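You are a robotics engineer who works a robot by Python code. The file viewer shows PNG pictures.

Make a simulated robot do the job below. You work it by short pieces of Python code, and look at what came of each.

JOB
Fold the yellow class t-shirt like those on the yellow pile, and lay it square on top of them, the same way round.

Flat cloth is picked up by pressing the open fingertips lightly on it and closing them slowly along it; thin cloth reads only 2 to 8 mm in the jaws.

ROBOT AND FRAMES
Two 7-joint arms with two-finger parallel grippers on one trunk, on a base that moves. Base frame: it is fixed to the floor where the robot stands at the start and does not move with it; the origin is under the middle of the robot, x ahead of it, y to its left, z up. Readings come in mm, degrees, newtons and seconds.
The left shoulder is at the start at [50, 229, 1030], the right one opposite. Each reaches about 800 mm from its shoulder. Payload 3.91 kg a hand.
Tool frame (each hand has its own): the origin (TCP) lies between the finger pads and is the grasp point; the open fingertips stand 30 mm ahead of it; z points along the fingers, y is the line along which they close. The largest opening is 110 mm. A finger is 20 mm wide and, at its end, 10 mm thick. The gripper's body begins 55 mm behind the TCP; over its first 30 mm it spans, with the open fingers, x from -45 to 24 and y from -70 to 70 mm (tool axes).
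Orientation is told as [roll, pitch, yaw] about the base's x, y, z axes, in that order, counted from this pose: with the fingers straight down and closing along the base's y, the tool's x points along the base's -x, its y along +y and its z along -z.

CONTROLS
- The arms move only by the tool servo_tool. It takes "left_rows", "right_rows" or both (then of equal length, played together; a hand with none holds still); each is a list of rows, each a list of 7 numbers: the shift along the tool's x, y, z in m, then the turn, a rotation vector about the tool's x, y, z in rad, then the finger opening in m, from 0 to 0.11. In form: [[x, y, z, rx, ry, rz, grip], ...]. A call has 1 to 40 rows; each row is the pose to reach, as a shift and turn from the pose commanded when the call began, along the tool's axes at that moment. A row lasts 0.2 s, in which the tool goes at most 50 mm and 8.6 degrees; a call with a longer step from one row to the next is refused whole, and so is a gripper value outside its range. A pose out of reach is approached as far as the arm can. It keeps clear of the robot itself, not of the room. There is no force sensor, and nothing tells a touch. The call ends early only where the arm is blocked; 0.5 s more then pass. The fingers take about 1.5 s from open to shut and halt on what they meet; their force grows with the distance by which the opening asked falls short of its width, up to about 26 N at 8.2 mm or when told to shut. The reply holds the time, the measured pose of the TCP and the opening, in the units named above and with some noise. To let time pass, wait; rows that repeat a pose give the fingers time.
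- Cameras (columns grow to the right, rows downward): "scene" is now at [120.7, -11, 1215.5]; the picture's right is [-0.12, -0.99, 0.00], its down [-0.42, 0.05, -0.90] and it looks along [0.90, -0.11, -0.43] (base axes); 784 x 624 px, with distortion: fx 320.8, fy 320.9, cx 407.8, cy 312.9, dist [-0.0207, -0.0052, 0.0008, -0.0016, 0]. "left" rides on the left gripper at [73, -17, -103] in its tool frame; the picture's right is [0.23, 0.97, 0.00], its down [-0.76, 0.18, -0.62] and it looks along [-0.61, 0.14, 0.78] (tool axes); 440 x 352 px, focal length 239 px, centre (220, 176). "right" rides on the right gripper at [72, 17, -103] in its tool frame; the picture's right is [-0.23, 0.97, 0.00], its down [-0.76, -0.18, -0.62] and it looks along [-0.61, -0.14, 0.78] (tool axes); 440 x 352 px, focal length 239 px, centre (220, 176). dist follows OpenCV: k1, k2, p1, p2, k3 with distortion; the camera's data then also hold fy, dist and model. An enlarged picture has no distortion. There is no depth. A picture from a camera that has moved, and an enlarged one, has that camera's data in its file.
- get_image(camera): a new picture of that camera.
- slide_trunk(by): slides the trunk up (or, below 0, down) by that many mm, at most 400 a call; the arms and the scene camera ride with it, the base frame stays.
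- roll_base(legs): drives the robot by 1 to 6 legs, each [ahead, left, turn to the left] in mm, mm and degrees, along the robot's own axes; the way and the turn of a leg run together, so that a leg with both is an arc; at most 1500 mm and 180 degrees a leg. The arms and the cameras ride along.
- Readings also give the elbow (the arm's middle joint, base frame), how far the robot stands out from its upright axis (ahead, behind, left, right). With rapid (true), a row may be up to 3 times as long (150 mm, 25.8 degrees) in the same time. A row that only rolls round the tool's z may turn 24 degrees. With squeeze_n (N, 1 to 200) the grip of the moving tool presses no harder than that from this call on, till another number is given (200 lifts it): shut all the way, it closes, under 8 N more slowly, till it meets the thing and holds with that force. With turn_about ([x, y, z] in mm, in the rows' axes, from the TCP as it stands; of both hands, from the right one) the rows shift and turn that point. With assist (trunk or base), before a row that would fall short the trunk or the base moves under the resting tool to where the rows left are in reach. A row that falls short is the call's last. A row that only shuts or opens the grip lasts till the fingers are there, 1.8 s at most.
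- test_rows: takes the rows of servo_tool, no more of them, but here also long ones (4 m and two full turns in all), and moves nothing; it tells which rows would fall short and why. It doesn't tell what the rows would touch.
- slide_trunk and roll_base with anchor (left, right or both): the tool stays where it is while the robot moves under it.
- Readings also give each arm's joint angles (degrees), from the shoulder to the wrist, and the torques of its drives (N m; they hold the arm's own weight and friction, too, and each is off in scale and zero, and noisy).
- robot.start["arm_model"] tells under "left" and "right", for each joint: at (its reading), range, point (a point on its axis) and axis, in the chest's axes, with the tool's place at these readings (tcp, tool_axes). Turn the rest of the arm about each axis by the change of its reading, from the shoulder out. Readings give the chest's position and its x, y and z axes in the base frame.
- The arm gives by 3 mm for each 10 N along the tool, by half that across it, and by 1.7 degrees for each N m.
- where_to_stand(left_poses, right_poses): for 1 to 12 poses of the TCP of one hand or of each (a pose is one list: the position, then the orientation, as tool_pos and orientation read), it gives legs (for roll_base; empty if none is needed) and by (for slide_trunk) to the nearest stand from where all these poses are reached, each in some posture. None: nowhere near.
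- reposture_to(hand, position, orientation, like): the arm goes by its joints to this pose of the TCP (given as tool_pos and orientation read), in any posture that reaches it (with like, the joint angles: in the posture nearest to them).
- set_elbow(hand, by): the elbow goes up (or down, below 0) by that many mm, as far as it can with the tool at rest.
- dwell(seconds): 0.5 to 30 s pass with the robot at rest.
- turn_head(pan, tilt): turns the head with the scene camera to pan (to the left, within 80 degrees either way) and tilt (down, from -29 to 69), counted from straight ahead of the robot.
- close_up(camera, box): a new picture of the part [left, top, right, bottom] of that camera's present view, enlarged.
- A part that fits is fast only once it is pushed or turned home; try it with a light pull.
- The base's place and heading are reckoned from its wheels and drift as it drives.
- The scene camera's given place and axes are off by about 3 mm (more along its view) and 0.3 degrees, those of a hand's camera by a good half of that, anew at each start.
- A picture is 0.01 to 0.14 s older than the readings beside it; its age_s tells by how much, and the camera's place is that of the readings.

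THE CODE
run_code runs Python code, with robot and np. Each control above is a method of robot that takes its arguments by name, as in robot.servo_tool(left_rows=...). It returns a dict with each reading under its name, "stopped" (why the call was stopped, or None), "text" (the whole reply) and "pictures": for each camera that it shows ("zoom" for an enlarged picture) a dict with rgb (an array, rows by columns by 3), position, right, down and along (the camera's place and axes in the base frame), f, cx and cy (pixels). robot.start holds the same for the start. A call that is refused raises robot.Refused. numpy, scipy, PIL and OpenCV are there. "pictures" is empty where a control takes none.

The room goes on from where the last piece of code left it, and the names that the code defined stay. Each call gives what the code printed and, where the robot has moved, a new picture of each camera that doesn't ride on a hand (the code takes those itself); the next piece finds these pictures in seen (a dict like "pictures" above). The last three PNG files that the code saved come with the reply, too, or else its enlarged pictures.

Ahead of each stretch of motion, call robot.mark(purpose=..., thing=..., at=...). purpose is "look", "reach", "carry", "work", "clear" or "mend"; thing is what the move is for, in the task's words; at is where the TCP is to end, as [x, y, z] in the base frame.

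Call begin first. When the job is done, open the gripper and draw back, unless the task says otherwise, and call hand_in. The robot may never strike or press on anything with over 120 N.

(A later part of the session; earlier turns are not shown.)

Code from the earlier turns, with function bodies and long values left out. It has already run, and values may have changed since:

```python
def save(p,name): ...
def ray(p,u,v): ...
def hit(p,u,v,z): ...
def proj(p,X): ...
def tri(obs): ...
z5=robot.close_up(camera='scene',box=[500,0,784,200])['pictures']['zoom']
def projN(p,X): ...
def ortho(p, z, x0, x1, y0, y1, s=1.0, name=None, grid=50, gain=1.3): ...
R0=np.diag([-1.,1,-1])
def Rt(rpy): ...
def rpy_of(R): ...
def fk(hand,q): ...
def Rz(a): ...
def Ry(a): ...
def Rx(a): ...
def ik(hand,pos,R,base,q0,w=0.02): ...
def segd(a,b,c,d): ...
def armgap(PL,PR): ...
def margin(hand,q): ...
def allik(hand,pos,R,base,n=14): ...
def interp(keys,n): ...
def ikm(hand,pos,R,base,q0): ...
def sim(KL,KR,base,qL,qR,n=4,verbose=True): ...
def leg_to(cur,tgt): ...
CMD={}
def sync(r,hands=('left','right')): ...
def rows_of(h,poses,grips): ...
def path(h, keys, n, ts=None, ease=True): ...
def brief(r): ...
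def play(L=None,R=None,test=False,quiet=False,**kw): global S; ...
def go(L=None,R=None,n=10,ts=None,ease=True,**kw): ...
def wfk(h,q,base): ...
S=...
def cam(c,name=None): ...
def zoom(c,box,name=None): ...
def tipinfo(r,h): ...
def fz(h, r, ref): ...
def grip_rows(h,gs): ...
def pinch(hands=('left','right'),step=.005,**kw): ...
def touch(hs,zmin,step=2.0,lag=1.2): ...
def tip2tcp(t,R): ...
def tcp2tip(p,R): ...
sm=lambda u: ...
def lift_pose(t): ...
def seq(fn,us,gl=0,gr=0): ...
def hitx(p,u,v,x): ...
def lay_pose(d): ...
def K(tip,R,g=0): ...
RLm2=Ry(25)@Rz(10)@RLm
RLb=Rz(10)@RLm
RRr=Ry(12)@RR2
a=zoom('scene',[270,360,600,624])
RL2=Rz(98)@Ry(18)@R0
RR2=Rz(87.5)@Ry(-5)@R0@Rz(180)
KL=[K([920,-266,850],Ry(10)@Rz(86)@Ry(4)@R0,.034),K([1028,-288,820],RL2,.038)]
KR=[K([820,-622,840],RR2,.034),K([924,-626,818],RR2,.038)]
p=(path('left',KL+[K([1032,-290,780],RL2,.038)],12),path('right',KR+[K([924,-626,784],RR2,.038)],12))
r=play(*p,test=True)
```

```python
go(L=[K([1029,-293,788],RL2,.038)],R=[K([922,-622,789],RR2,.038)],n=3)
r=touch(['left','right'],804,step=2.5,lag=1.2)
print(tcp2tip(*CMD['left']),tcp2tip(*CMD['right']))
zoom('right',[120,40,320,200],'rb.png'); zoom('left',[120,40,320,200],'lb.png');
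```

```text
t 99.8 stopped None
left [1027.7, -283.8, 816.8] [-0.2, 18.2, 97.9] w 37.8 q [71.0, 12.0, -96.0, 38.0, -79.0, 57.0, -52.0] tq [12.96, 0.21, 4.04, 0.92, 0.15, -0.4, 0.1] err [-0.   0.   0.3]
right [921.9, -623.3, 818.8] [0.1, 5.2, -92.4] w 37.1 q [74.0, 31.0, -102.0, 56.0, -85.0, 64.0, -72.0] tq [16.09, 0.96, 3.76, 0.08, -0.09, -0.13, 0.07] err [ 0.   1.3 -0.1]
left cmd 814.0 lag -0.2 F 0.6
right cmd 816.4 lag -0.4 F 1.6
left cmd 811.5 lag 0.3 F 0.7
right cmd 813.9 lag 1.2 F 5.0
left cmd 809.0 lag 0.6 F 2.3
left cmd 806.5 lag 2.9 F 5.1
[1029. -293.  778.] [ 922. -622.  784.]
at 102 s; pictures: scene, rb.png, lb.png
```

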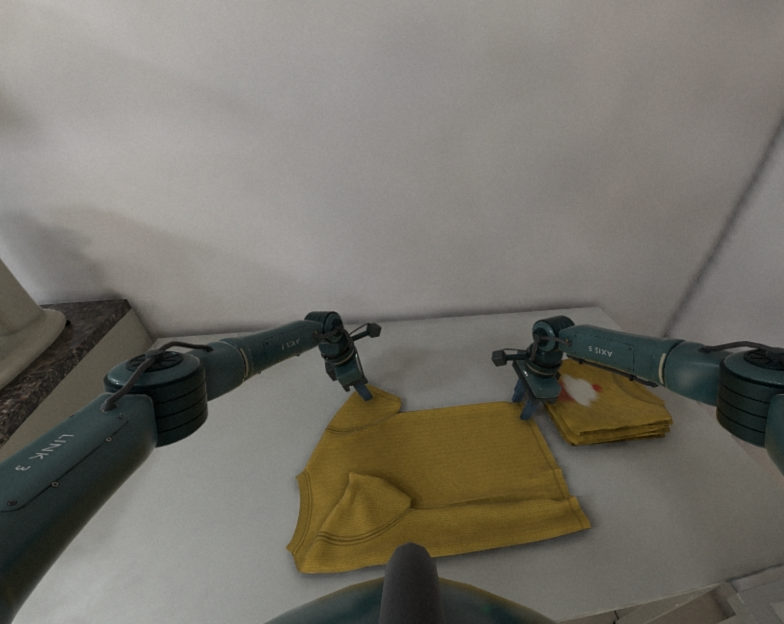

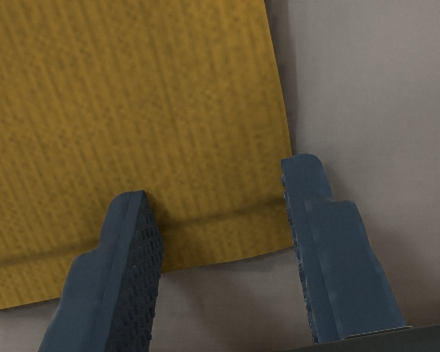

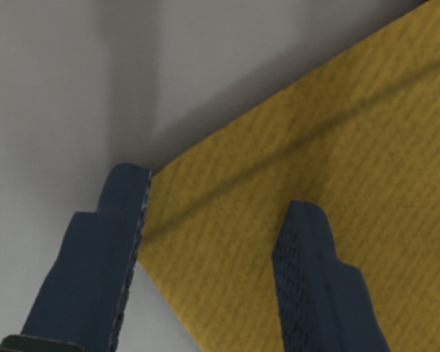

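```python
gs=[.031,.024,.017,.010,0]
play(L=grip_rows('left',gs),R=grip_rows('right',gs))
zoom('right',[120,40,320,200],'rb.png'); zoom('left',[120,40,320,200],'lb.png')
a=zoom('scene',[270,360,600,624]); ortho(a,790,600,1100,-700,-80,1.5,'o1.png');
```

```text
t 108.8 stopped None
left [1028.3, -283.9, 809.4] [-0.1, 18.3, 98.1] w 2.4 q [70.0, 11.0, -95.0, 36.0, -79.0, 56.0, -53.0] tq [10.63, 0.51, 2.49, 0.15, -0.19, 0.04, 0.04] err [ 0.6 -0.1  2.9]
right [922.7, -623.6, 815.1] [-0.1, 5.1, -92.6] w 3.8 q [74.0, 30.0, -102.0, 55.0, -85.0, 64.0, -73.0] tq [14.05, 0.53, 3.13, -0.04, -0.07, -0.02, 0.03] err [0.8 1.  1.2]
at 109 s; pictures: scene, rb.png, lb.png, o1.png
```

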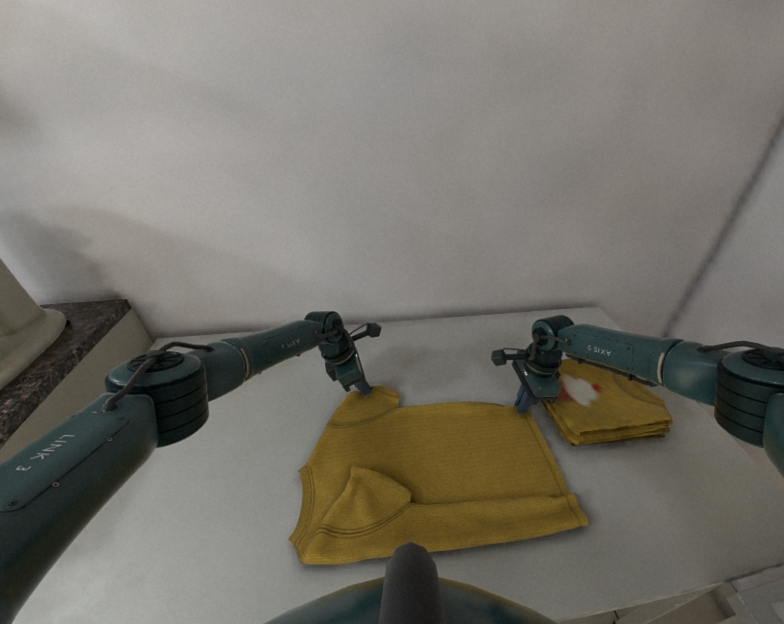

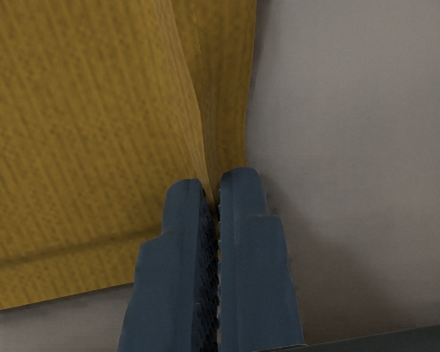

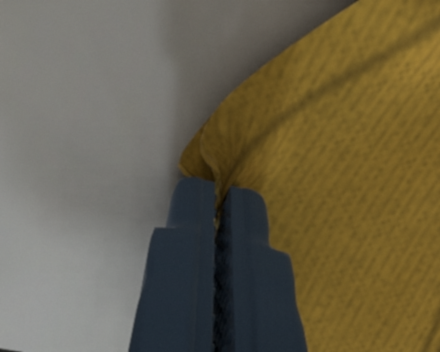

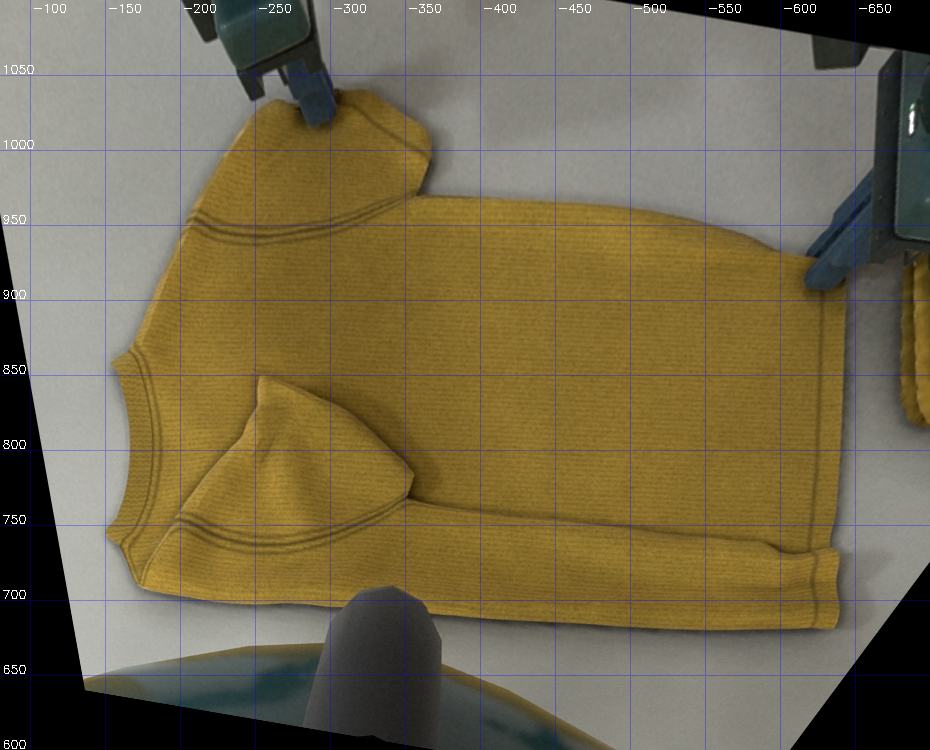

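```python
RL3=Rz(90)@Ry(10)@R0
KL=[K([992,-290,858],Ry(-6)@RL2),K([900,-285,905],Ry(-16)@Rz(94)@Ry(14)@R0),K([815,-281,872],Ry(-27)@RL3),K([772,-279,812],Ry(-35)@RL3)]
KR=[K([909,-621,812],Ry(-6)@RR2),K([877,-619,828],Ry(-16)@RR2),K([848,-618,819],Ry(-27)@RR2),K([835,-617,800],Ry(-35)@RR2)]
r=go(L=KL,R=KR,n=18,test=True)
if 'every row' in r['text']:
    robot.mark(purpose='work',thing='yellow class t-shirt: fold the far side in',at=KL[-1][0].tolist())
    go(L=KL,R=KR,n=18)
    a=zoom('scene',[270,360,600,624]); ortho(a,790,600,1100,-700,-80,1.5,'o1.png'); lc=cam('left','lb.png'); rc=cam('right','rb.png')
```

```text
every row is in reach
t 112.9 stopped None
left [755.3, -273.4, 836.3] [-35.4, 8.2, 84.3] w 2.4 q [74.0, 24.0, -125.0, 124.0, -164.0, 80.0, 40.0] tq [7.71, -0.3, 4.97, 2.66, -0.55, 0.21, 0.0] err [0.2 0.4 0.1]
right [818.3, -618.3, 824.4] [35.2, 5.5, -89.0] w 3.8 q [65.0, 62.0, -105.0, 108.0, -152.0, 36.0, -19.0] tq [9.18, 2.53, 4.68, 2.21, -0.49, -0.35, 0.07] err [ 0.5  1.3 -0. ]
at 113 s; pictures: scene, o1.png, lb.png, rb.png
```

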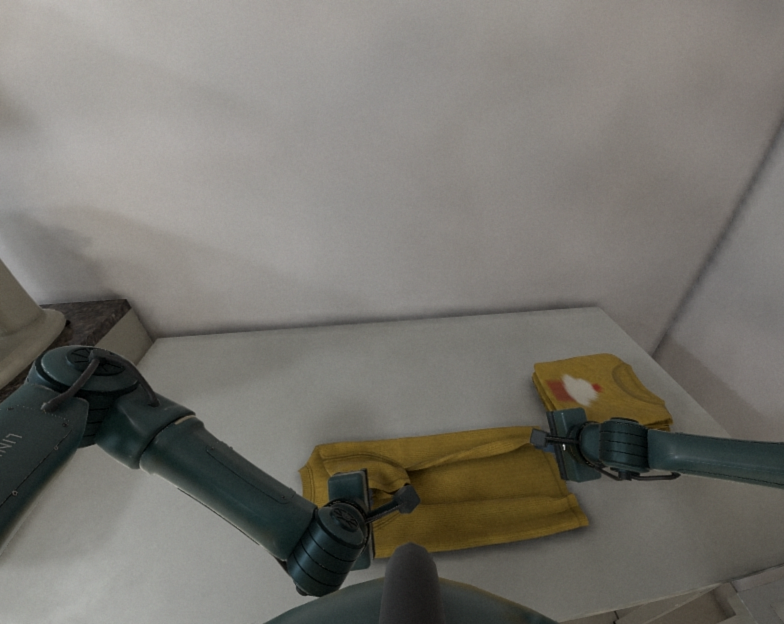

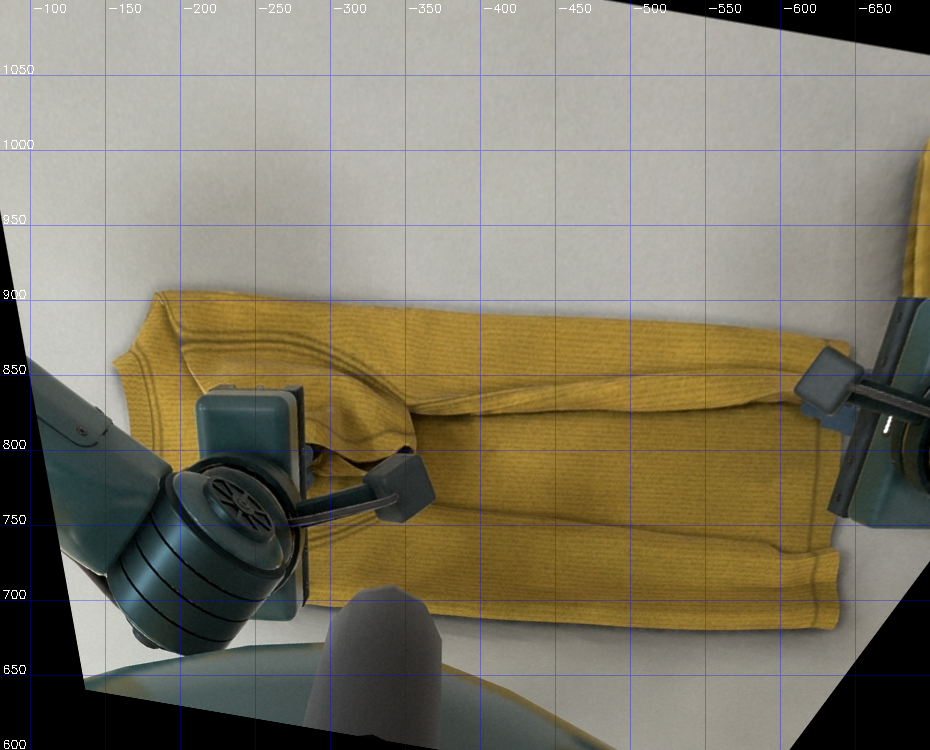

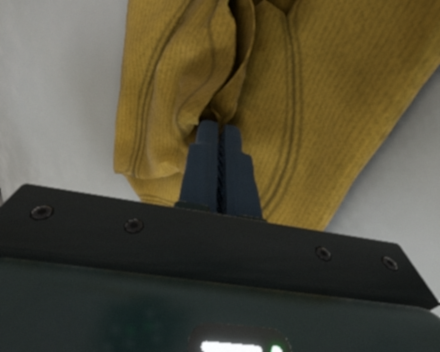

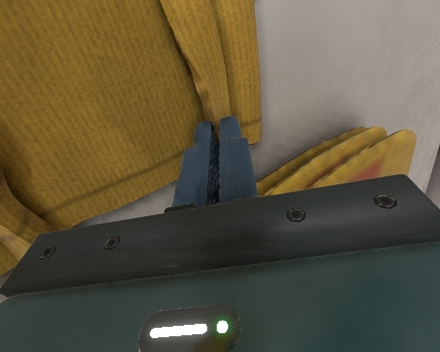

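```python
RL4=Ry(-30)@RL3; RR4=Ry(-35)@RR2
KL=[K([761,-278,807],RL4,0),K([761,-278,811],RL4,.022),K([735,-278,828],Ry(-24)@RL3,.028),K([725,-278,870],Ry(-10)@RL3,.034)]
KR=[K([832,-617,797],RR4,0),K([832,-617,802],RR4,.022),K([808,-617,818],RR4,.028),K([798,-617,860],Ry(-15)@RR2,.034)]
r=go(L=KL,R=KR,n=13,ts=[.23,.54,.77,1],ease=False,test=True)
if 'every row' in r['text']:
    robot.mark(purpose='clear',thing='far side of the yellow t-shirt',at=KL[-1][0].tolist())
    go(L=KL,R=KR,n=13,ts=[.23,.54,.77,1],ease=False)
    a=zoom('scene',[270,360,600,624]); ortho(a,790,600,1100,-700,-80,1.5,'o1.png'); lc=cam('left','lb.png'); rc=cam('right','rb.png')
```

```text
every row is in reach
t 116.1 stopped None
left [720.6, -272.3, 899.0] [-10.1, 9.6, 88.4] w 33.6 q [84.0, 31.0, -114.0, 131.0, -126.0, 69.0, 27.0] tq [8.15, -0.18, 5.54, 1.88, -0.27, 0.0, 0.08] err [ 0.7  0.5 -0.1]
right [790.6, -619.5, 888.6] [15.2, 5.7, -91.0] w 34.6 q [83.0, 64.0, -108.0, 113.0, -111.0, 54.0, -42.0] tq [9.83, 0.35, 5.22, 1.55, -0.21, -0.2, 0.08] err [ 0.4  0.1 -0.2]
at 116 s; pictures: scene, o1.png, lb.png, rb.png
```

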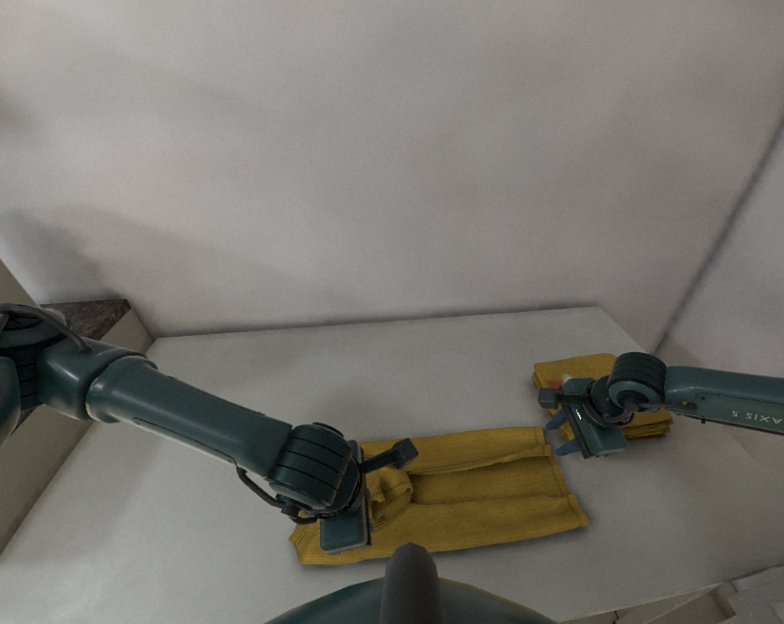

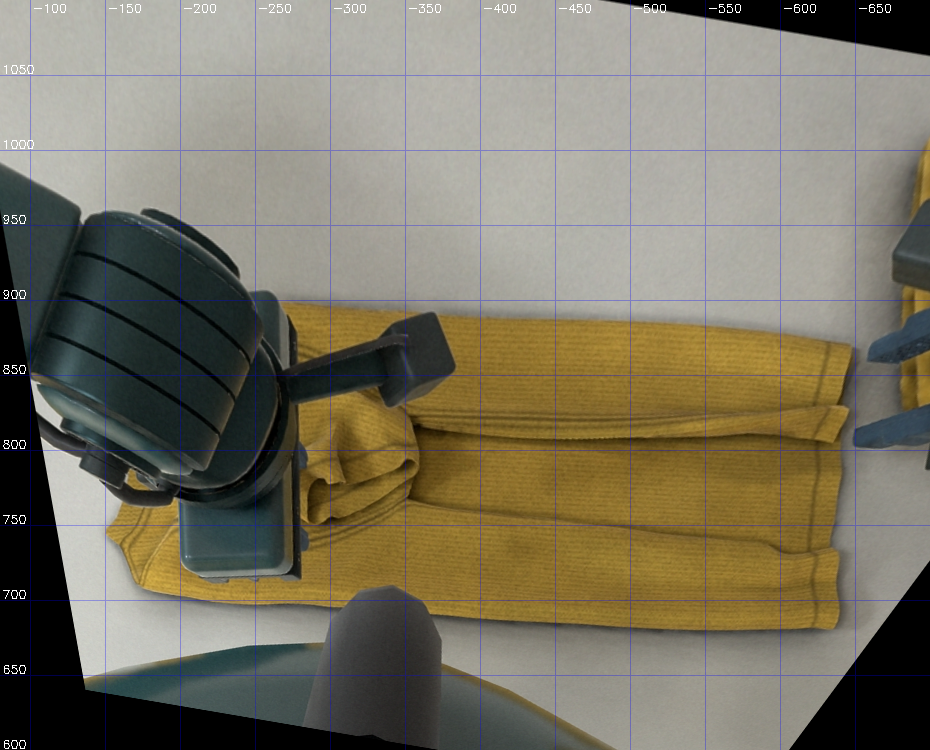

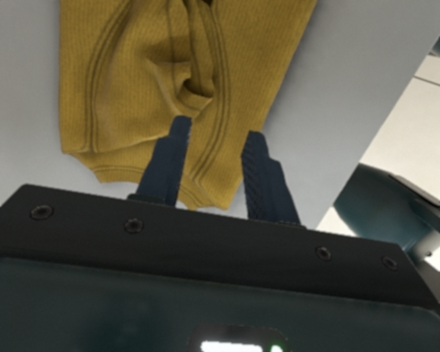

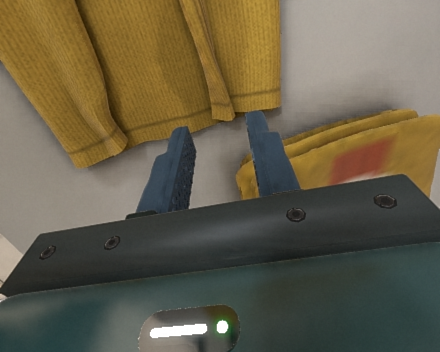

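```python
l1=zoom('left',[90,0,270,144],'lb.png'); a1=zoom('scene',[350,450,440,540],'zz.png')
```

```text
at 116 s; pictures: lb.png, zz.png
```

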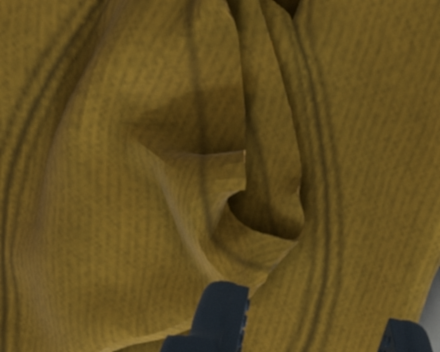

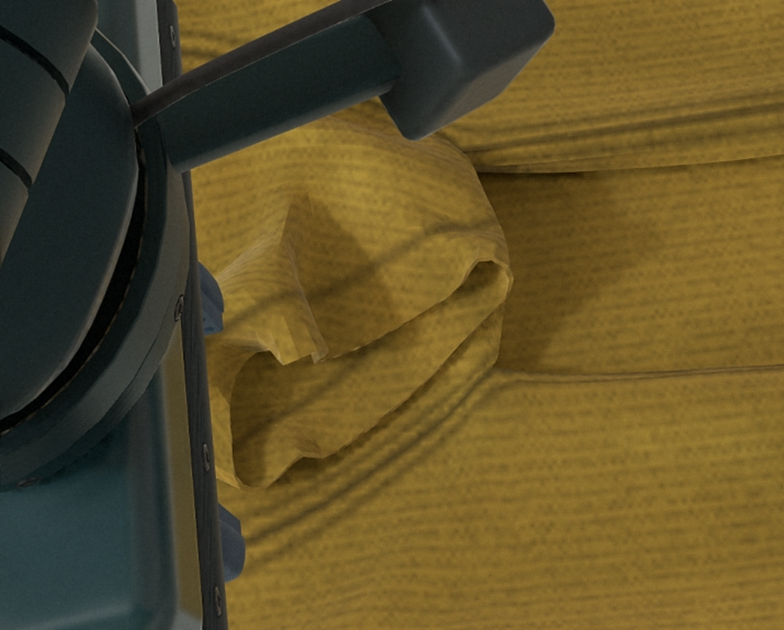

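```python
print(tri([(l1,244,151),(a1,318,358)]),tri([(l1,228,200),(a1,250,355)]),tri([(l1,298,240),(a1,245,487)]),tri([(l1,125,125),(a1,305,195)]))
for b in ([375,-300,-60],[400,-330,-45],[410,-286,-30]):
    Rb=Rz(b[2]); print(b,(Rb@[50,229,0])[:2]+b[:2],(Rb@[50,-229,0])[:2]+b[:2])
r=robot.where_to_stand(left_poses=[[865,-620,815,0,0,0],[885,-180,830,0,0,0],[990,-690,870,0,0,0]],right_poses=[[700,-620,815,0,0,0],[720,-180,830,0,0,0],[830,-690,870,0,0,0]]); print(r['text'])
r=robot.where_to_stand(left_poses=[[990,-690,870,0,0,0],[990,-900,1060,0,0,0]],right_poses=[[830,-690,870,0,0,0],[830,-900,1060,0,0,0]]); print(r['text'])
```

```text
(array([ 765.2, -309.3,  815.8]), [2.1, 2.1]) (array([ 769.4, -293.3,  812.5]), [2.4, 2.4]) (array([ 742.8, -288. ,  811.2]), [0.4, 0.4]) (array([ 803.2, -309.2,  817.9]), [1.3, 1.3])
[375, -300, -60] [ 598.31981747 -228.80127019] [ 201.68018253 -457.80127019]
[400, -330, -45] [ 597.28279195 -203.42788617] [ 273.42788617 -527.28279195]
[410, -286, -30] [ 567.80127019 -112.68018253] [ 338.80127019 -509.31981747]
legs: None
by: None
legs: None
by: None
at 116 s; pictures: scene
```

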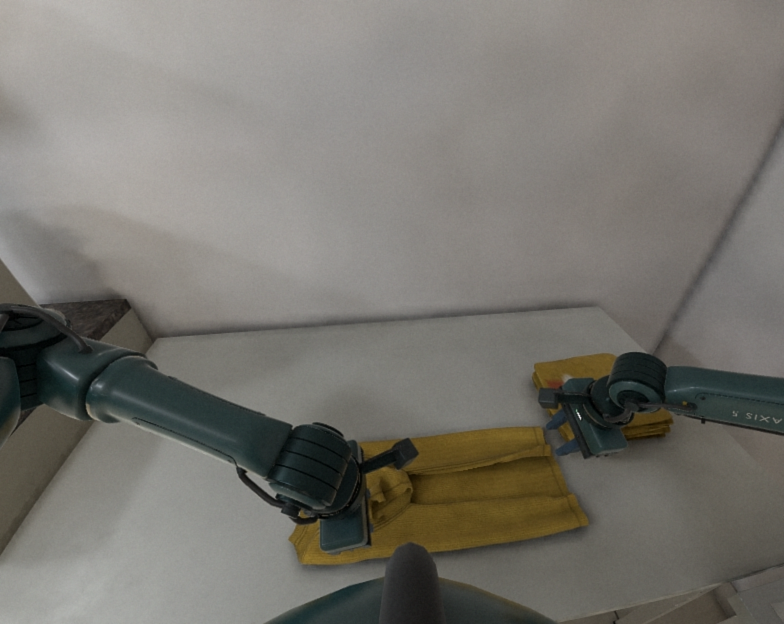

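```python
def Wy(yaw=-3,lean=0,tilt=0):
    # closing along the strip; lean>0: wrist toward the robot; tilt>0: fingers point to +y
    return Rz(yaw)@Rx(tilt)@Ry(-lean)@R0@Rz(180)
print(Wy(0,20,0)[:,2],Wy(0,0,30)[:,2])
def cur_base(): return [S['chest position'][0],S['chest position'][1],S['robot x, y, heading'][2],S['chest position'][2]]
def test_at(b,KL,KR):
    c=cur_base(); Rm=Rz(c[2]-b[2]); ob=np.array([b[0],b[1],b[3]]); oc=np.array([c[0],c[1],c[3]])
    f=lambda Ks:([(Rm@(k[0]-ob)+oc,Rm@k[1]) for k in Ks],[.03]*len(Ks))
    r=robot.test_rows(left_rows=rows_of('left',*f(KL)),right_rows=rows_of('right',*f(KR)))
    return r['text']
HL=[K([850,-520,900],Rz(130)@R0),K([853,-625,830],Wy(-3,0)),K([853,-625,786],Wy(-3,0)),K([858,-540,905],Wy(-3,0,-5)),K([864,-420,955],Wy(-3,0,-12)),K([870,-290,910],Wy(-3,0,-22)),K([874,-228,808],Wy(-3,0,-30)),K([874,-200,870],Wy(-3,0,-10)),K([866,-420,850],Wy(-3,0,20)),K([866,-410,788],Wy(-3,0,20))]
HR=[K([720,-620,880],Rz(-135)@R0),K([707,-618,830],Wy(-3,20)),K([707,-618,788],Wy(-3,20)),K([712,-533,905],Wy(-3,20,-5)),K([718,-413,955],Wy(-3,20,-12)),K([724,-283,910],Wy(-3,20,-22)),K([728,-221,808],Wy(-3,20,-30)),K([728,-195,870],Wy(-3,20,-10)),K([716,-413,850],Wy(-3,20,20)),K([716,-403,788],Wy(-3,20,20))]
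for b in ([405,-285,-10,1210],[405,-285,-22,1210],[405,-285,-22,1120],[400,-330,-20,1150],[400,-380,-10,1150],[400,-380,-25,1150],[380,-300,-35,1150]):
    print(b,test_at(b,HL,HR))
```

```text
[ 0.34202014  0.         -0.93969262] [ 0.         0.5       -0.8660254]
[405, -285, -10, 1210] left hand would fall short: row 2, 3, 4 (row 2: joint 2 at its end (1 is at the shoulder); short by 115.0 mm and 43.0 degrees; another posture of the arm reaches the last pose; with assist the robot looks for a place from which the rows are in reach)
right hand would fall short: row 7, 8 (row 7: the arm would meet the robot's body; short by 24.0 mm and 2.0 degrees; another posture of the arm reaches the last pose; with assist the robot looks for a place from which the rows are in reach)
[405, -285, -22, 1210] left hand would fall short: row 2, 3, 4 (row 2: joint 2 at its end (1 is at the shoulder); short by 42.0 mm and 15.0 degrees; another posture of the arm reaches the last pose; with assist the robot looks for a place from which the rows are in reach)
right hand would fall short: row 7, 8 (row 7: the arm would meet the robot's body; short by 88.0 mm and 6.0 degrees; another posture of the arm reaches the last pose; with assist the robot looks for a place from which the rows are in reach)
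[405, -285, -22, 1120] left hand would fall short: row 2, 3 (row 2: joint 2 at its end (1 is at the shoulder); short by 27.0 mm and 10.0 degrees; another posture of the arm reaches the last pose; with assist the robot looks for a place from which the rows are in reach)
right hand would fall short: row 7, 8 (row 7: joint 2, 6 at its end (1 is at the shoulder); short by 100.0 mm and 7.0 degrees; another posture of the arm reaches the last pose; with assist the robot looks for a place from which the rows are in reach)
[400, -330, -20, 1150] left hand would fall short: row 3 (row 3: joint 2 at its end (1 is at the shoulder); short by 12.0 mm and 0.0 degrees; another posture of the arm reaches the last pose; with assist the robot looks for a place from which the rows are in reach)
right hand would fall short: row 6, 7, 8 (row 6: joint 2, 6 at its end (1 is at the shoulder); short by 17.0 mm and 1.0 degrees; another posture of the arm reaches the last pose; with assist the robot looks for a place from which the rows are in reach)
[400, -380, -10, 1150] left hand would fall short: row 2, 3 (row 2: joint 2 at its end (1 is at the shoulder); short by 5.0 mm and 2.0 degrees; another posture of the arm reaches the last pose; with assist the robot looks for a place from which the rows are in reach)
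right hand would fall short: row 6, 7, 8 (row 6: joint 2, 6 at its end (1 is at the shoulder); short by 20.0 mm and 1.0 degrees; another posture of the arm reaches the last pose; with assist the robot looks for a place from which the rows are in reach)
[400, -380, -25, 1150] right hand would fall short: row 6, 7, 8, 9 (row 6: joint 2 at its end (1 is at the shoulder); short by 82.0 mm and 6.0 degrees; the last pose is in reach with the trunk moved by -300.0 mm; with assist the robot looks for a place from which the rows are in reach)
[380, -300, -35, 1150] right hand would fall short: row 6, 7, 8, 9 (row 6: joint 2 at its end (1 is at the shoulder); short by 51.0 mm and 4.0 degrees; the last pose is in reach with the trunk moved by -250.0 mm; with assist the robot looks for a place from which the rows are in reach)
at 116 s; pictures: scene
```

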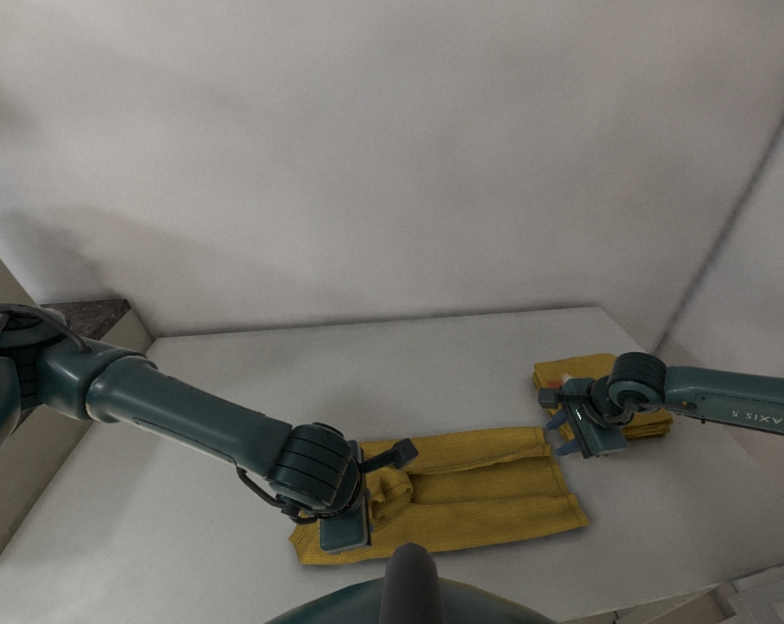

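```python
def half_keys(tl=-15,lr=12):
    HL=[K([850,-520,900],Rz(130)@R0),K([853,-625,830],Wy(-3,0)),K([853,-625,786],Wy(-3,0)),K([858,-540,905],Wy(-3,0,-3)),K([864,-420,955],Wy(-3,0,tl*.4)),K([870,-300,910],Wy(-3,0,tl*.7)),K([874,-228,808],Wy(-3,0,tl)),K([874,-215,870],Wy(-3,0,0)),K([866,-420,850],Wy(-3,0,20)),K([866,-410,788],Wy(-3,0,20))]
    HR=[K([720,-620,880],Rz(-135)@R0),K([705,-618,830],Wy(-3,lr)),K([705,-618,788],Wy(-3,lr)),K([710,-533,905],Wy(-3,lr,-3)),K([716,-413,955],Wy(-3,lr,tl*.4)),K([722,-293,910],Wy(-3,lr,tl*.7)),K([726,-221,808],Wy(-3,lr,tl)),K([726,-210,870],Wy(-3,lr,0)),K([714,-413,850],Wy(-3,lr,20)),K([714,-403,788],Wy(-3,lr,20))]
    return HL,HR
import re
for b in ([400,-330,-20,1120],[400,-350,-18,1120],[400,-380,-12,1120],[400,-400,-8,1120],[400,-350,-18,1180],[380,-350,-20,1120],[380,-320,-26,1120],[400,-420,-3,1150]):
    print(b,re.sub(r'; (another|with assist|the last)[^)]*','',test_at(b,*half_keys())).replace('\n',' | '))
```

```text
[400, -330, -20, 1120] right hand would fall short: row 7, 8 (row 7: joint 2 at its end (1 is at the shoulder); short by 82.0 mm and 3.0 degrees)
[400, -350, -18, 1120] right hand would fall short: row 7, 8 (row 7: joint 2 at its end (1 is at the shoulder); short by 98.0 mm and 4.0 degrees)
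[400, -380, -12, 1120] right hand would fall short: row 7, 8 (row 7: joint 2 at its end (1 is at the shoulder); short by 98.0 mm and 4.0 degrees)
[400, -400, -8, 1120] right hand would fall short: row 7, 8 (row 7: joint 2 at its end (1 is at the shoulder); short by 98.0 mm and 3.0 degrees)
[400, -350, -18, 1180] left hand would fall short: row 3 (row 3: joint 2 at its end (1 is at the shoulder); short by 11.0 mm and 0.0 degrees) | right hand would fall short: row 7, 8 (row 7: joint 2 at its end (1 is at the shoulder); short by 90.0 mm and 3.0 degrees)
[380, -350, -20, 1120] right hand would fall short: row 7, 8 (row 7: joint 2 at its end (1 is at the shoulder); short by 114.0 mm and 4.0 degrees)
[380, -320, -26, 1120] right hand would fall short: row 7, 8 (row 7: joint 2 at its end (1 is at the shoulder); short by 114.0 mm and 4.0 degrees)
[400, -420, -3, 1150] left hand would fall short: row 2, 3 (row 2: joint 2 at its end (1 is at the shoulder); short by 8.0 mm and 3.0 degrees) | right hand would fall short: row 7, 8 (row 7: joint 2 at its end (1 is at the shoulder); short by 85.0 mm and 4.0 degrees)
at 116 s; pictures: scene
```

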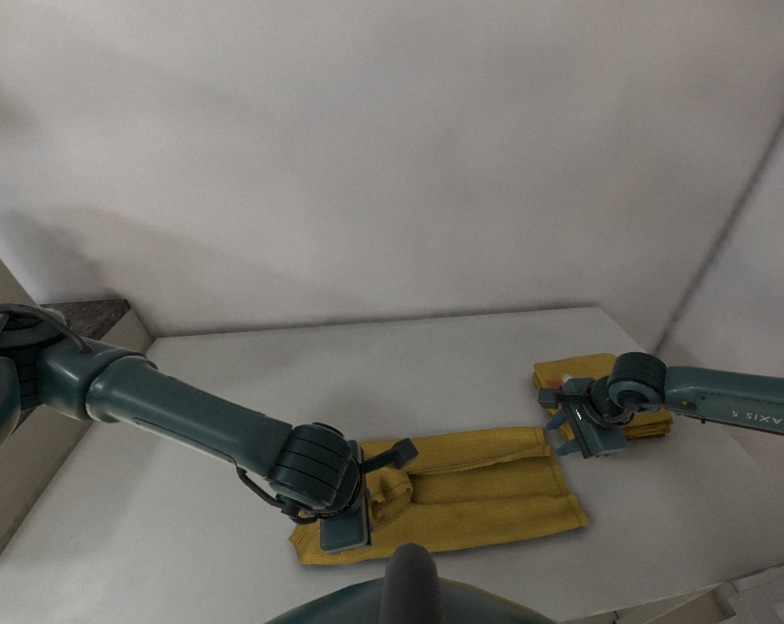

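```python
short=lambda t: re.sub(r'; (another|with assist|the last)[^)]*','',t).replace('\n',' | ')
HL,HR=half_keys(-28,15)
for b in ([392,-385,-24,1210],[390,-400,-24,1210],[385,-380,-30,1210]):
    print('B1',b,short(test_at(b,HL[:4],HR[:4])))
upL=[K([866,-400,1070],Wy(-3,0,0))]; upR=[K([714,-393,1070],Wy(-3,15,0))]
for b in ([392,-230,-24,1210],[392,-200,-24,1210],[395,-230,-15,1210],[395,-260,-10,1210]):
    print('B2',b,short(test_at(b,[K([850,-350,900],Rz(130)@R0)]+HL[4:]+upL,[K([720,-400,900],Rz(-135)@R0)]+HR[4:]+upR)))
def pile_keys(ll,lr,t0,t1):
    PLk=[K([850,-500,1000],Rz(130)@R0),K([900,-600,1090],Wy(-3,5,-10)),K([980,-925,1080],Wy(-2,ll,t0)),K([983,-800,980],Wy(-2,ll,(t0+t1)/2)),K([986,-700,845],Wy(-2,ll,t1))]
    PRk=[K([720,-600,1000],Rz(-135)@R0),K([748,-595,1090],Wy(-3,15,-10)),K([828,-920,1080],Wy(-2,lr,t0)),K([831,-795,980],Wy(-2,lr,(t0+t1)/2)),K([834,-695,845],Wy(-2,lr,t1))]
    return PLk,PRk
for b in ([385,-430,-45,1210],[380,-430,-55,1210],[380,-470,-45,1210],[375,-380,-55,1210]):
    print('B3',b,short(test_at(b,*pile_keys(10,25,-45,-45))))
```

```text
B1 [392, -385, -24, 1210] every row is in reach
B1 [390, -400, -24, 1210] every row is in reach
B1 [385, -380, -30, 1210] every row is in reach
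B2 [392, -230, -24, 1210] right hand would fall short: row 4 (row 4: the arm would meet the robot's body; short by 28.0 mm and 2.0 degrees)
B2 [392, -200, -24, 1210] left hand would fall short: row 7 (row 7: joint 2 at its end (1 is at the shoulder); short by 29.0 mm and 0.0 degrees)
B2 [395, -230, -15, 1210] left hand would fall short: row 6, 7 (row 6: joint 2 at its end (1 is at the shoulder); short by 10.0 mm and 1.0 degrees)
B2 [395, -260, -10, 1210] left hand would fall short: row 6, 7 (row 6: joint 2 at its end (1 is at the shoulder); short by 9.0 mm and 1.0 degrees)
B3 [385, -430, -45, 1210] every row is in reach
B3 [380, -430, -55, 1210] right hand would fall short: row 5 (row 5: joint 2, 5 at its end (1 is at the shoulder); short by 64.0 mm and 0.0 degrees; no clear posture reaches the last pose from here; it does with the base -71.0 mm ahead and 71.0 to the left and the trunk moved by -150.0; it does with the tool turned by [14.0, 25.0, 9.0] degrees about the base axes)
B3 [380, -470, -45, 1210] right hand would fall short: row 5 (row 5: the arm would meet the robot's body; short by 8.0 mm and 0.0 degrees)
B3 [375, -380, -55, 1210] right hand would fall short: row 5 (row 5: the arm would meet the robot's body; short by 29.0 mm and 0.0 degrees)
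at 116 s; pictures: scene
```

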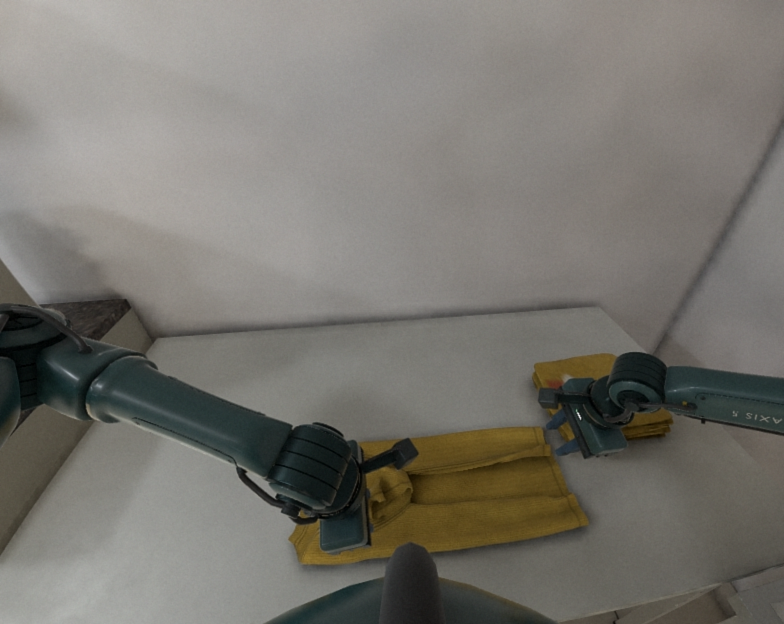

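```python
print('card',hit(z5,428,233,800).round(),hit(z5,563,285,800).round(),'elbow',S['right_elbow'],S['left_elbow'])
robot.mark(purpose='reach',thing='hem of the yellow t-shirt',at=[790,-620,889])
lg=leg_to(S['robot x, y, heading'],[396,-386,-23]); print(lg)
r=robot.roll_base(legs=[lg],anchor='right'); S=r; sync(r); print(r['text'])
```

```text
card [  399. -1224.   800.] [  254. -1215.   800.] elbow [521.9, -810.0, 1182.9] [785.0, 29.9, 1173.9]
[14.001591106082984, -100.15227163846453, -13.1]
clock: 118.3
left_tool_pos: [720.7, -287.6, 898.8]
left_orientation: [-10.2, 9.6, 87.2]
left_grip_width: 33.6
left_joint angles: [84.3, 31.1, -113.5, 131.0, -125.6, 69.3, 27.3]
left_joint torques: [8.3, 0.35, 5.21, 1.84, -0.3, -0.08, 0.06]
left_elbow: [791.9, 12.9, 1174.0]
right_tool_pos: [790.9, -618.6, 888.9]
right_orientation: [15.2, 5.6, -91.1]
right_grip_width: 34.6
right_joint angles: [82.2, 60.6, -107.2, 112.3, -111.7, 55.1, -40.2]
right_joint torques: [10.49, 0.15, 5.14, 1.12, -0.19, -0.27, 0.03]
right_elbow: [526.0, -814.8, 1180.0]
trunk travel left (down, up): [-429.0, 74.0]
robot x, y, heading: [404.2, -293.7, -10.9]
stands out: [480.0, 300.0, 440.0, 560.0]
chest position: [404.7, -293.8, 1209.2]
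chest axes: [[0.9824, -0.1867, 0.0], [0.1867, 0.9824, 0.0], [0.0, 0.0, 1.0]]
head pan, tilt: [-0.1, 36.0]
stopped in leg 1: the robot was blocked (the scanner: something stands in the base's way); the commanded pose is now the measured one
at 118 s; pictures: scene
```

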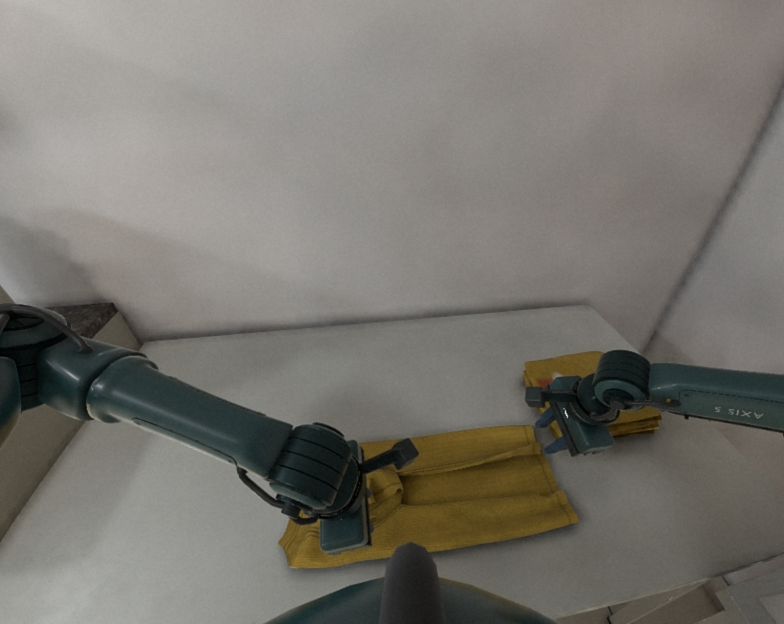

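```python
for b in ([365,-390,-24,1210],[360,-400,-24,1210],[365,-390,-24,1150]):
    print('B1',b,short(test_at(b,HL[:4],HR[:4])))
HL2,HR2=half_keys(-24,12)
for k in (HL2,HR2):
    for i in (8,9): k[i]=K(tcp2tip(k[i][0],k[i][1]),Wy(-3,0 if k is HL2 else 12,8))
for b in ([372,-220,-24,1210],[372,-240,-24,1210],[372,-200,-24,1210],[372,-220,-24,1150]):
    print('B2',b,short(test_at(b,[K([850,-350,900],Rz(130)@R0)]+HL2[4:]+upL,[K([720,-400,900],Rz(-135)@R0)]+HR2[4:]+upR)))
for b in ([350,-440,-45,1210],[350,-460,-40,1210],[330,-450,-45,1210],[350,-440,-45,1150]):
    print('B3',b,short(test_at(b,*pile_keys(10,25,-45,-45))))
zoom('scene',[560,480,784,624],'zz.png');
```

```text
B1 [365, -390, -24, 1210] every row is in reach
B1 [360, -400, -24, 1210] every row is in reach
B1 [365, -390, -24, 1150] every row is in reach
B2 [372, -220, -24, 1210] right hand would fall short: row 4 (row 4: the arm would meet the robot's body; short by 9.0 mm and 1.0 degrees)
B2 [372, -240, -24, 1210] right hand would fall short: row 4, 5 (row 4: the arm would meet the robot's body; short by 31.0 mm and 2.0 degrees)
B2 [372, -200, -24, 1210] every row is in reach
B2 [372, -220, -24, 1150] every row is in reach
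B3 [350, -440, -45, 1210] right hand would fall short: row 5 (row 5: the arm would meet the robot's body; short by 20.0 mm and 0.0 degrees)
B3 [350, -460, -40, 1210] left hand would fall short: row 3 (row 3: the arm is stretched; short by 3.0 mm and 0.0 degrees)
B3 [330, -450, -45, 1210] left hand would fall short: row 3 (row 3: the arm is stretched; short by 4.0 mm and 0.0 degrees) | right hand would fall short: row 5 (row 5: joint 2, 5 at its end (1 is at the shoulder); short by 63.0 mm and 0.0 degrees; no clear posture reaches the last pose from here; it does with the base 0.0 mm ahead and 100.0 to the left and the trunk moved by -150.0)
B3 [350, -440, -45, 1150] left hand would fall short: row 3 (row 3: the arm is stretched; short by 3.0 mm and 0.0 degrees)
at 118 s; pictures: scene, zz.png
```

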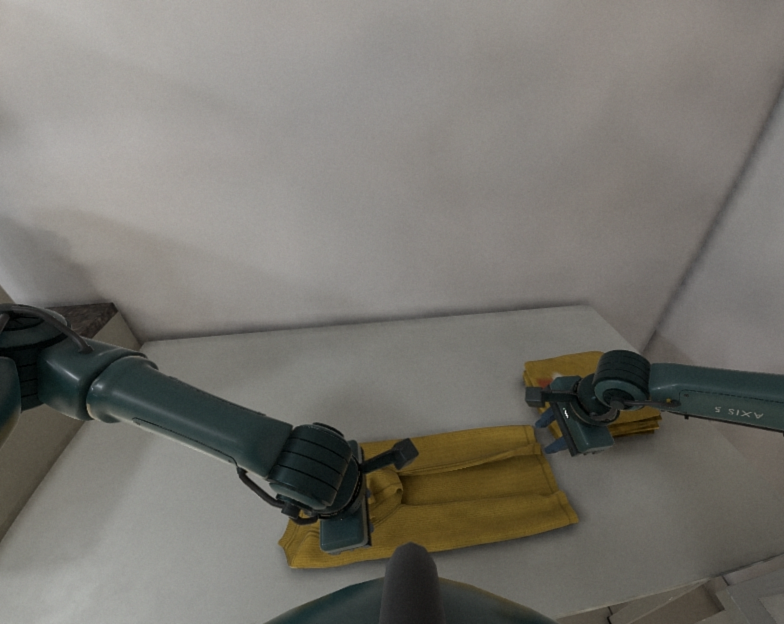

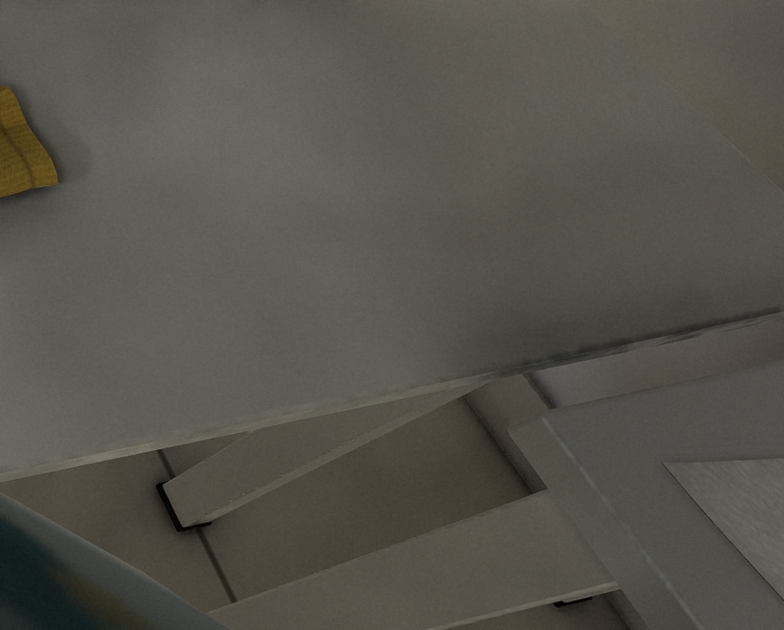

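```python
c=S['robot x, y, heading']; m=[368,-310,-12]
legs=[leg_to(c,m),leg_to(m,[362,-392,-24])]; print(legs)
r=robot.roll_base(legs=legs,anchor='right'); S=r; sync(r); print(r['text'])
```

```text
[[-32.24429690124636, -23.162118426410846, -1.0999999999999996], [19.6689838254424, -79.98684848888837, -12.0]]
clock: 121.8
left_tool_pos: [673.0, -454.4, 899.0]
left_orientation: [-10.2, 9.6, 74.3]
left_grip_width: 33.6
left_joint angles: [84.3, 31.1, -113.5, 131.0, -125.6, 69.3, 27.3]
left_joint torques: [8.03, 0.55, 5.22, 2.06, -0.36, -0.16, 0.06]
left_elbow: [809.0, -178.2, 1174.2]
right_tool_pos: [793.5, -614.1, 888.4]
right_orientation: [15.2, 5.7, -90.9]
right_grip_width: 34.6
right_joint angles: [80.9, 23.7, -103.5, 93.3, -108.7, 59.7, -36.2]
right_joint torques: [14.09, -0.05, 5.49, 0.91, -0.29, -0.28, 0.1]
right_elbow: [538.0, -833.0, 1159.1]
trunk travel left (down, up): [-429.0, 74.0]
robot x, y, heading: [360.5, -392.2, -23.7]
stands out: [540.0, 300.0, 440.0, 400.0]
chest position: [363.6, -390.2, 1209.2]
chest axes: [[0.9161, -0.4009, 0.0003], [0.4009, 0.9161, -0.0002], [-0.0002, 0.0003, 1.0]]
head pan, tilt: [0.0, 36.0]
at 122 s; pictures: scene
```

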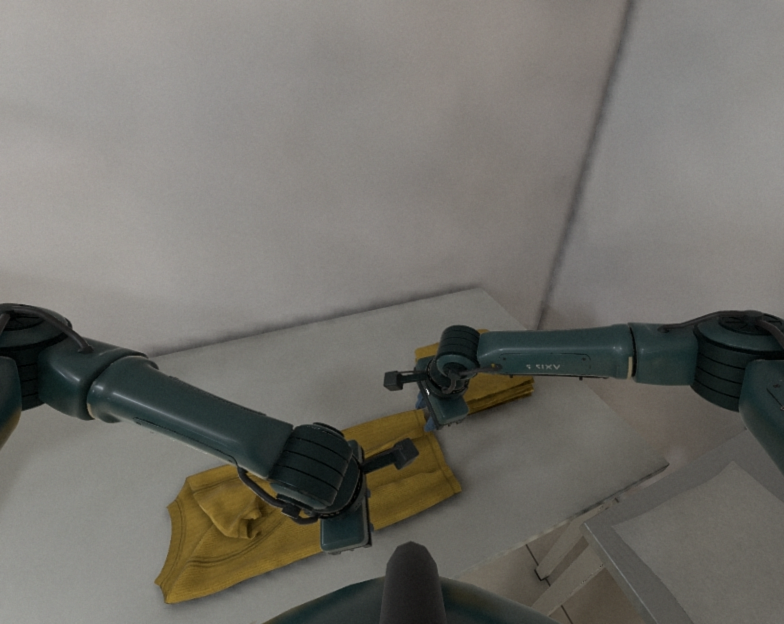

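```python
RL5=Wy(-3,0); RR5=Wy(-3,15)
KL=[K([780,-420,875],Rz(115)@R0,.038),K([858,-500,865],Rz(165)@R0,.038),K([853,-624,822],RL5,.038)]
KR=[K([735,-632,850],Rz(-135)@R0,.038),K([706,-622,835],Wy(3,14),.038),K([705,-617,822],RR5,.038)]
r=go(L=KL,R=KR,n=22,test=True)
if 'every row' in r['text']:
    robot.mark(purpose='reach',thing='hem corners of the yellow t-shirt',at=tip2tcp([853,-624,786],RL5).tolist())
    go(L=KL,R=KR,n=22); ref=S
    lc=cam('left'); rc=cam('right')
    ortho(rc,790,640,790,-690,-540,4,'o1.png',grid=10,gain=1.2)
    ortho(lc,790,770,920,-700,-550,4,'o2.png',grid=10,gain=1.4)
    a=zoom('scene',[140,380,500,624]); ortho(a,790,600,1100,-700,-80,1.5,'o3.png')
```

```text
every row is in reach
t 126.7 stopped None
left [852.7, -624.9, 851.6] [-0.2, 0.0, 176.7] w 37.4 q [76.0, -3.0, -100.0, 47.0, -94.0, 74.0, 72.0] tq [12.71, -0.45, 4.37, 0.61, -0.17, -0.13, 0.09] err [-0.3 -0.9 -0.4]
right [697.8, -616.8, 850.8] [0.1, 15.0, 176.9] w 38.5 q [69.0, 32.0, -100.0, 112.0, -129.0, 71.0, 68.0] tq [11.25, -0.31, 5.0, 2.26, -0.31, -0.12, -0.02] err [ 0.6 -0.2 -0.2]
at 127 s; pictures: scene, o1.png, o2.png, o3.png
```

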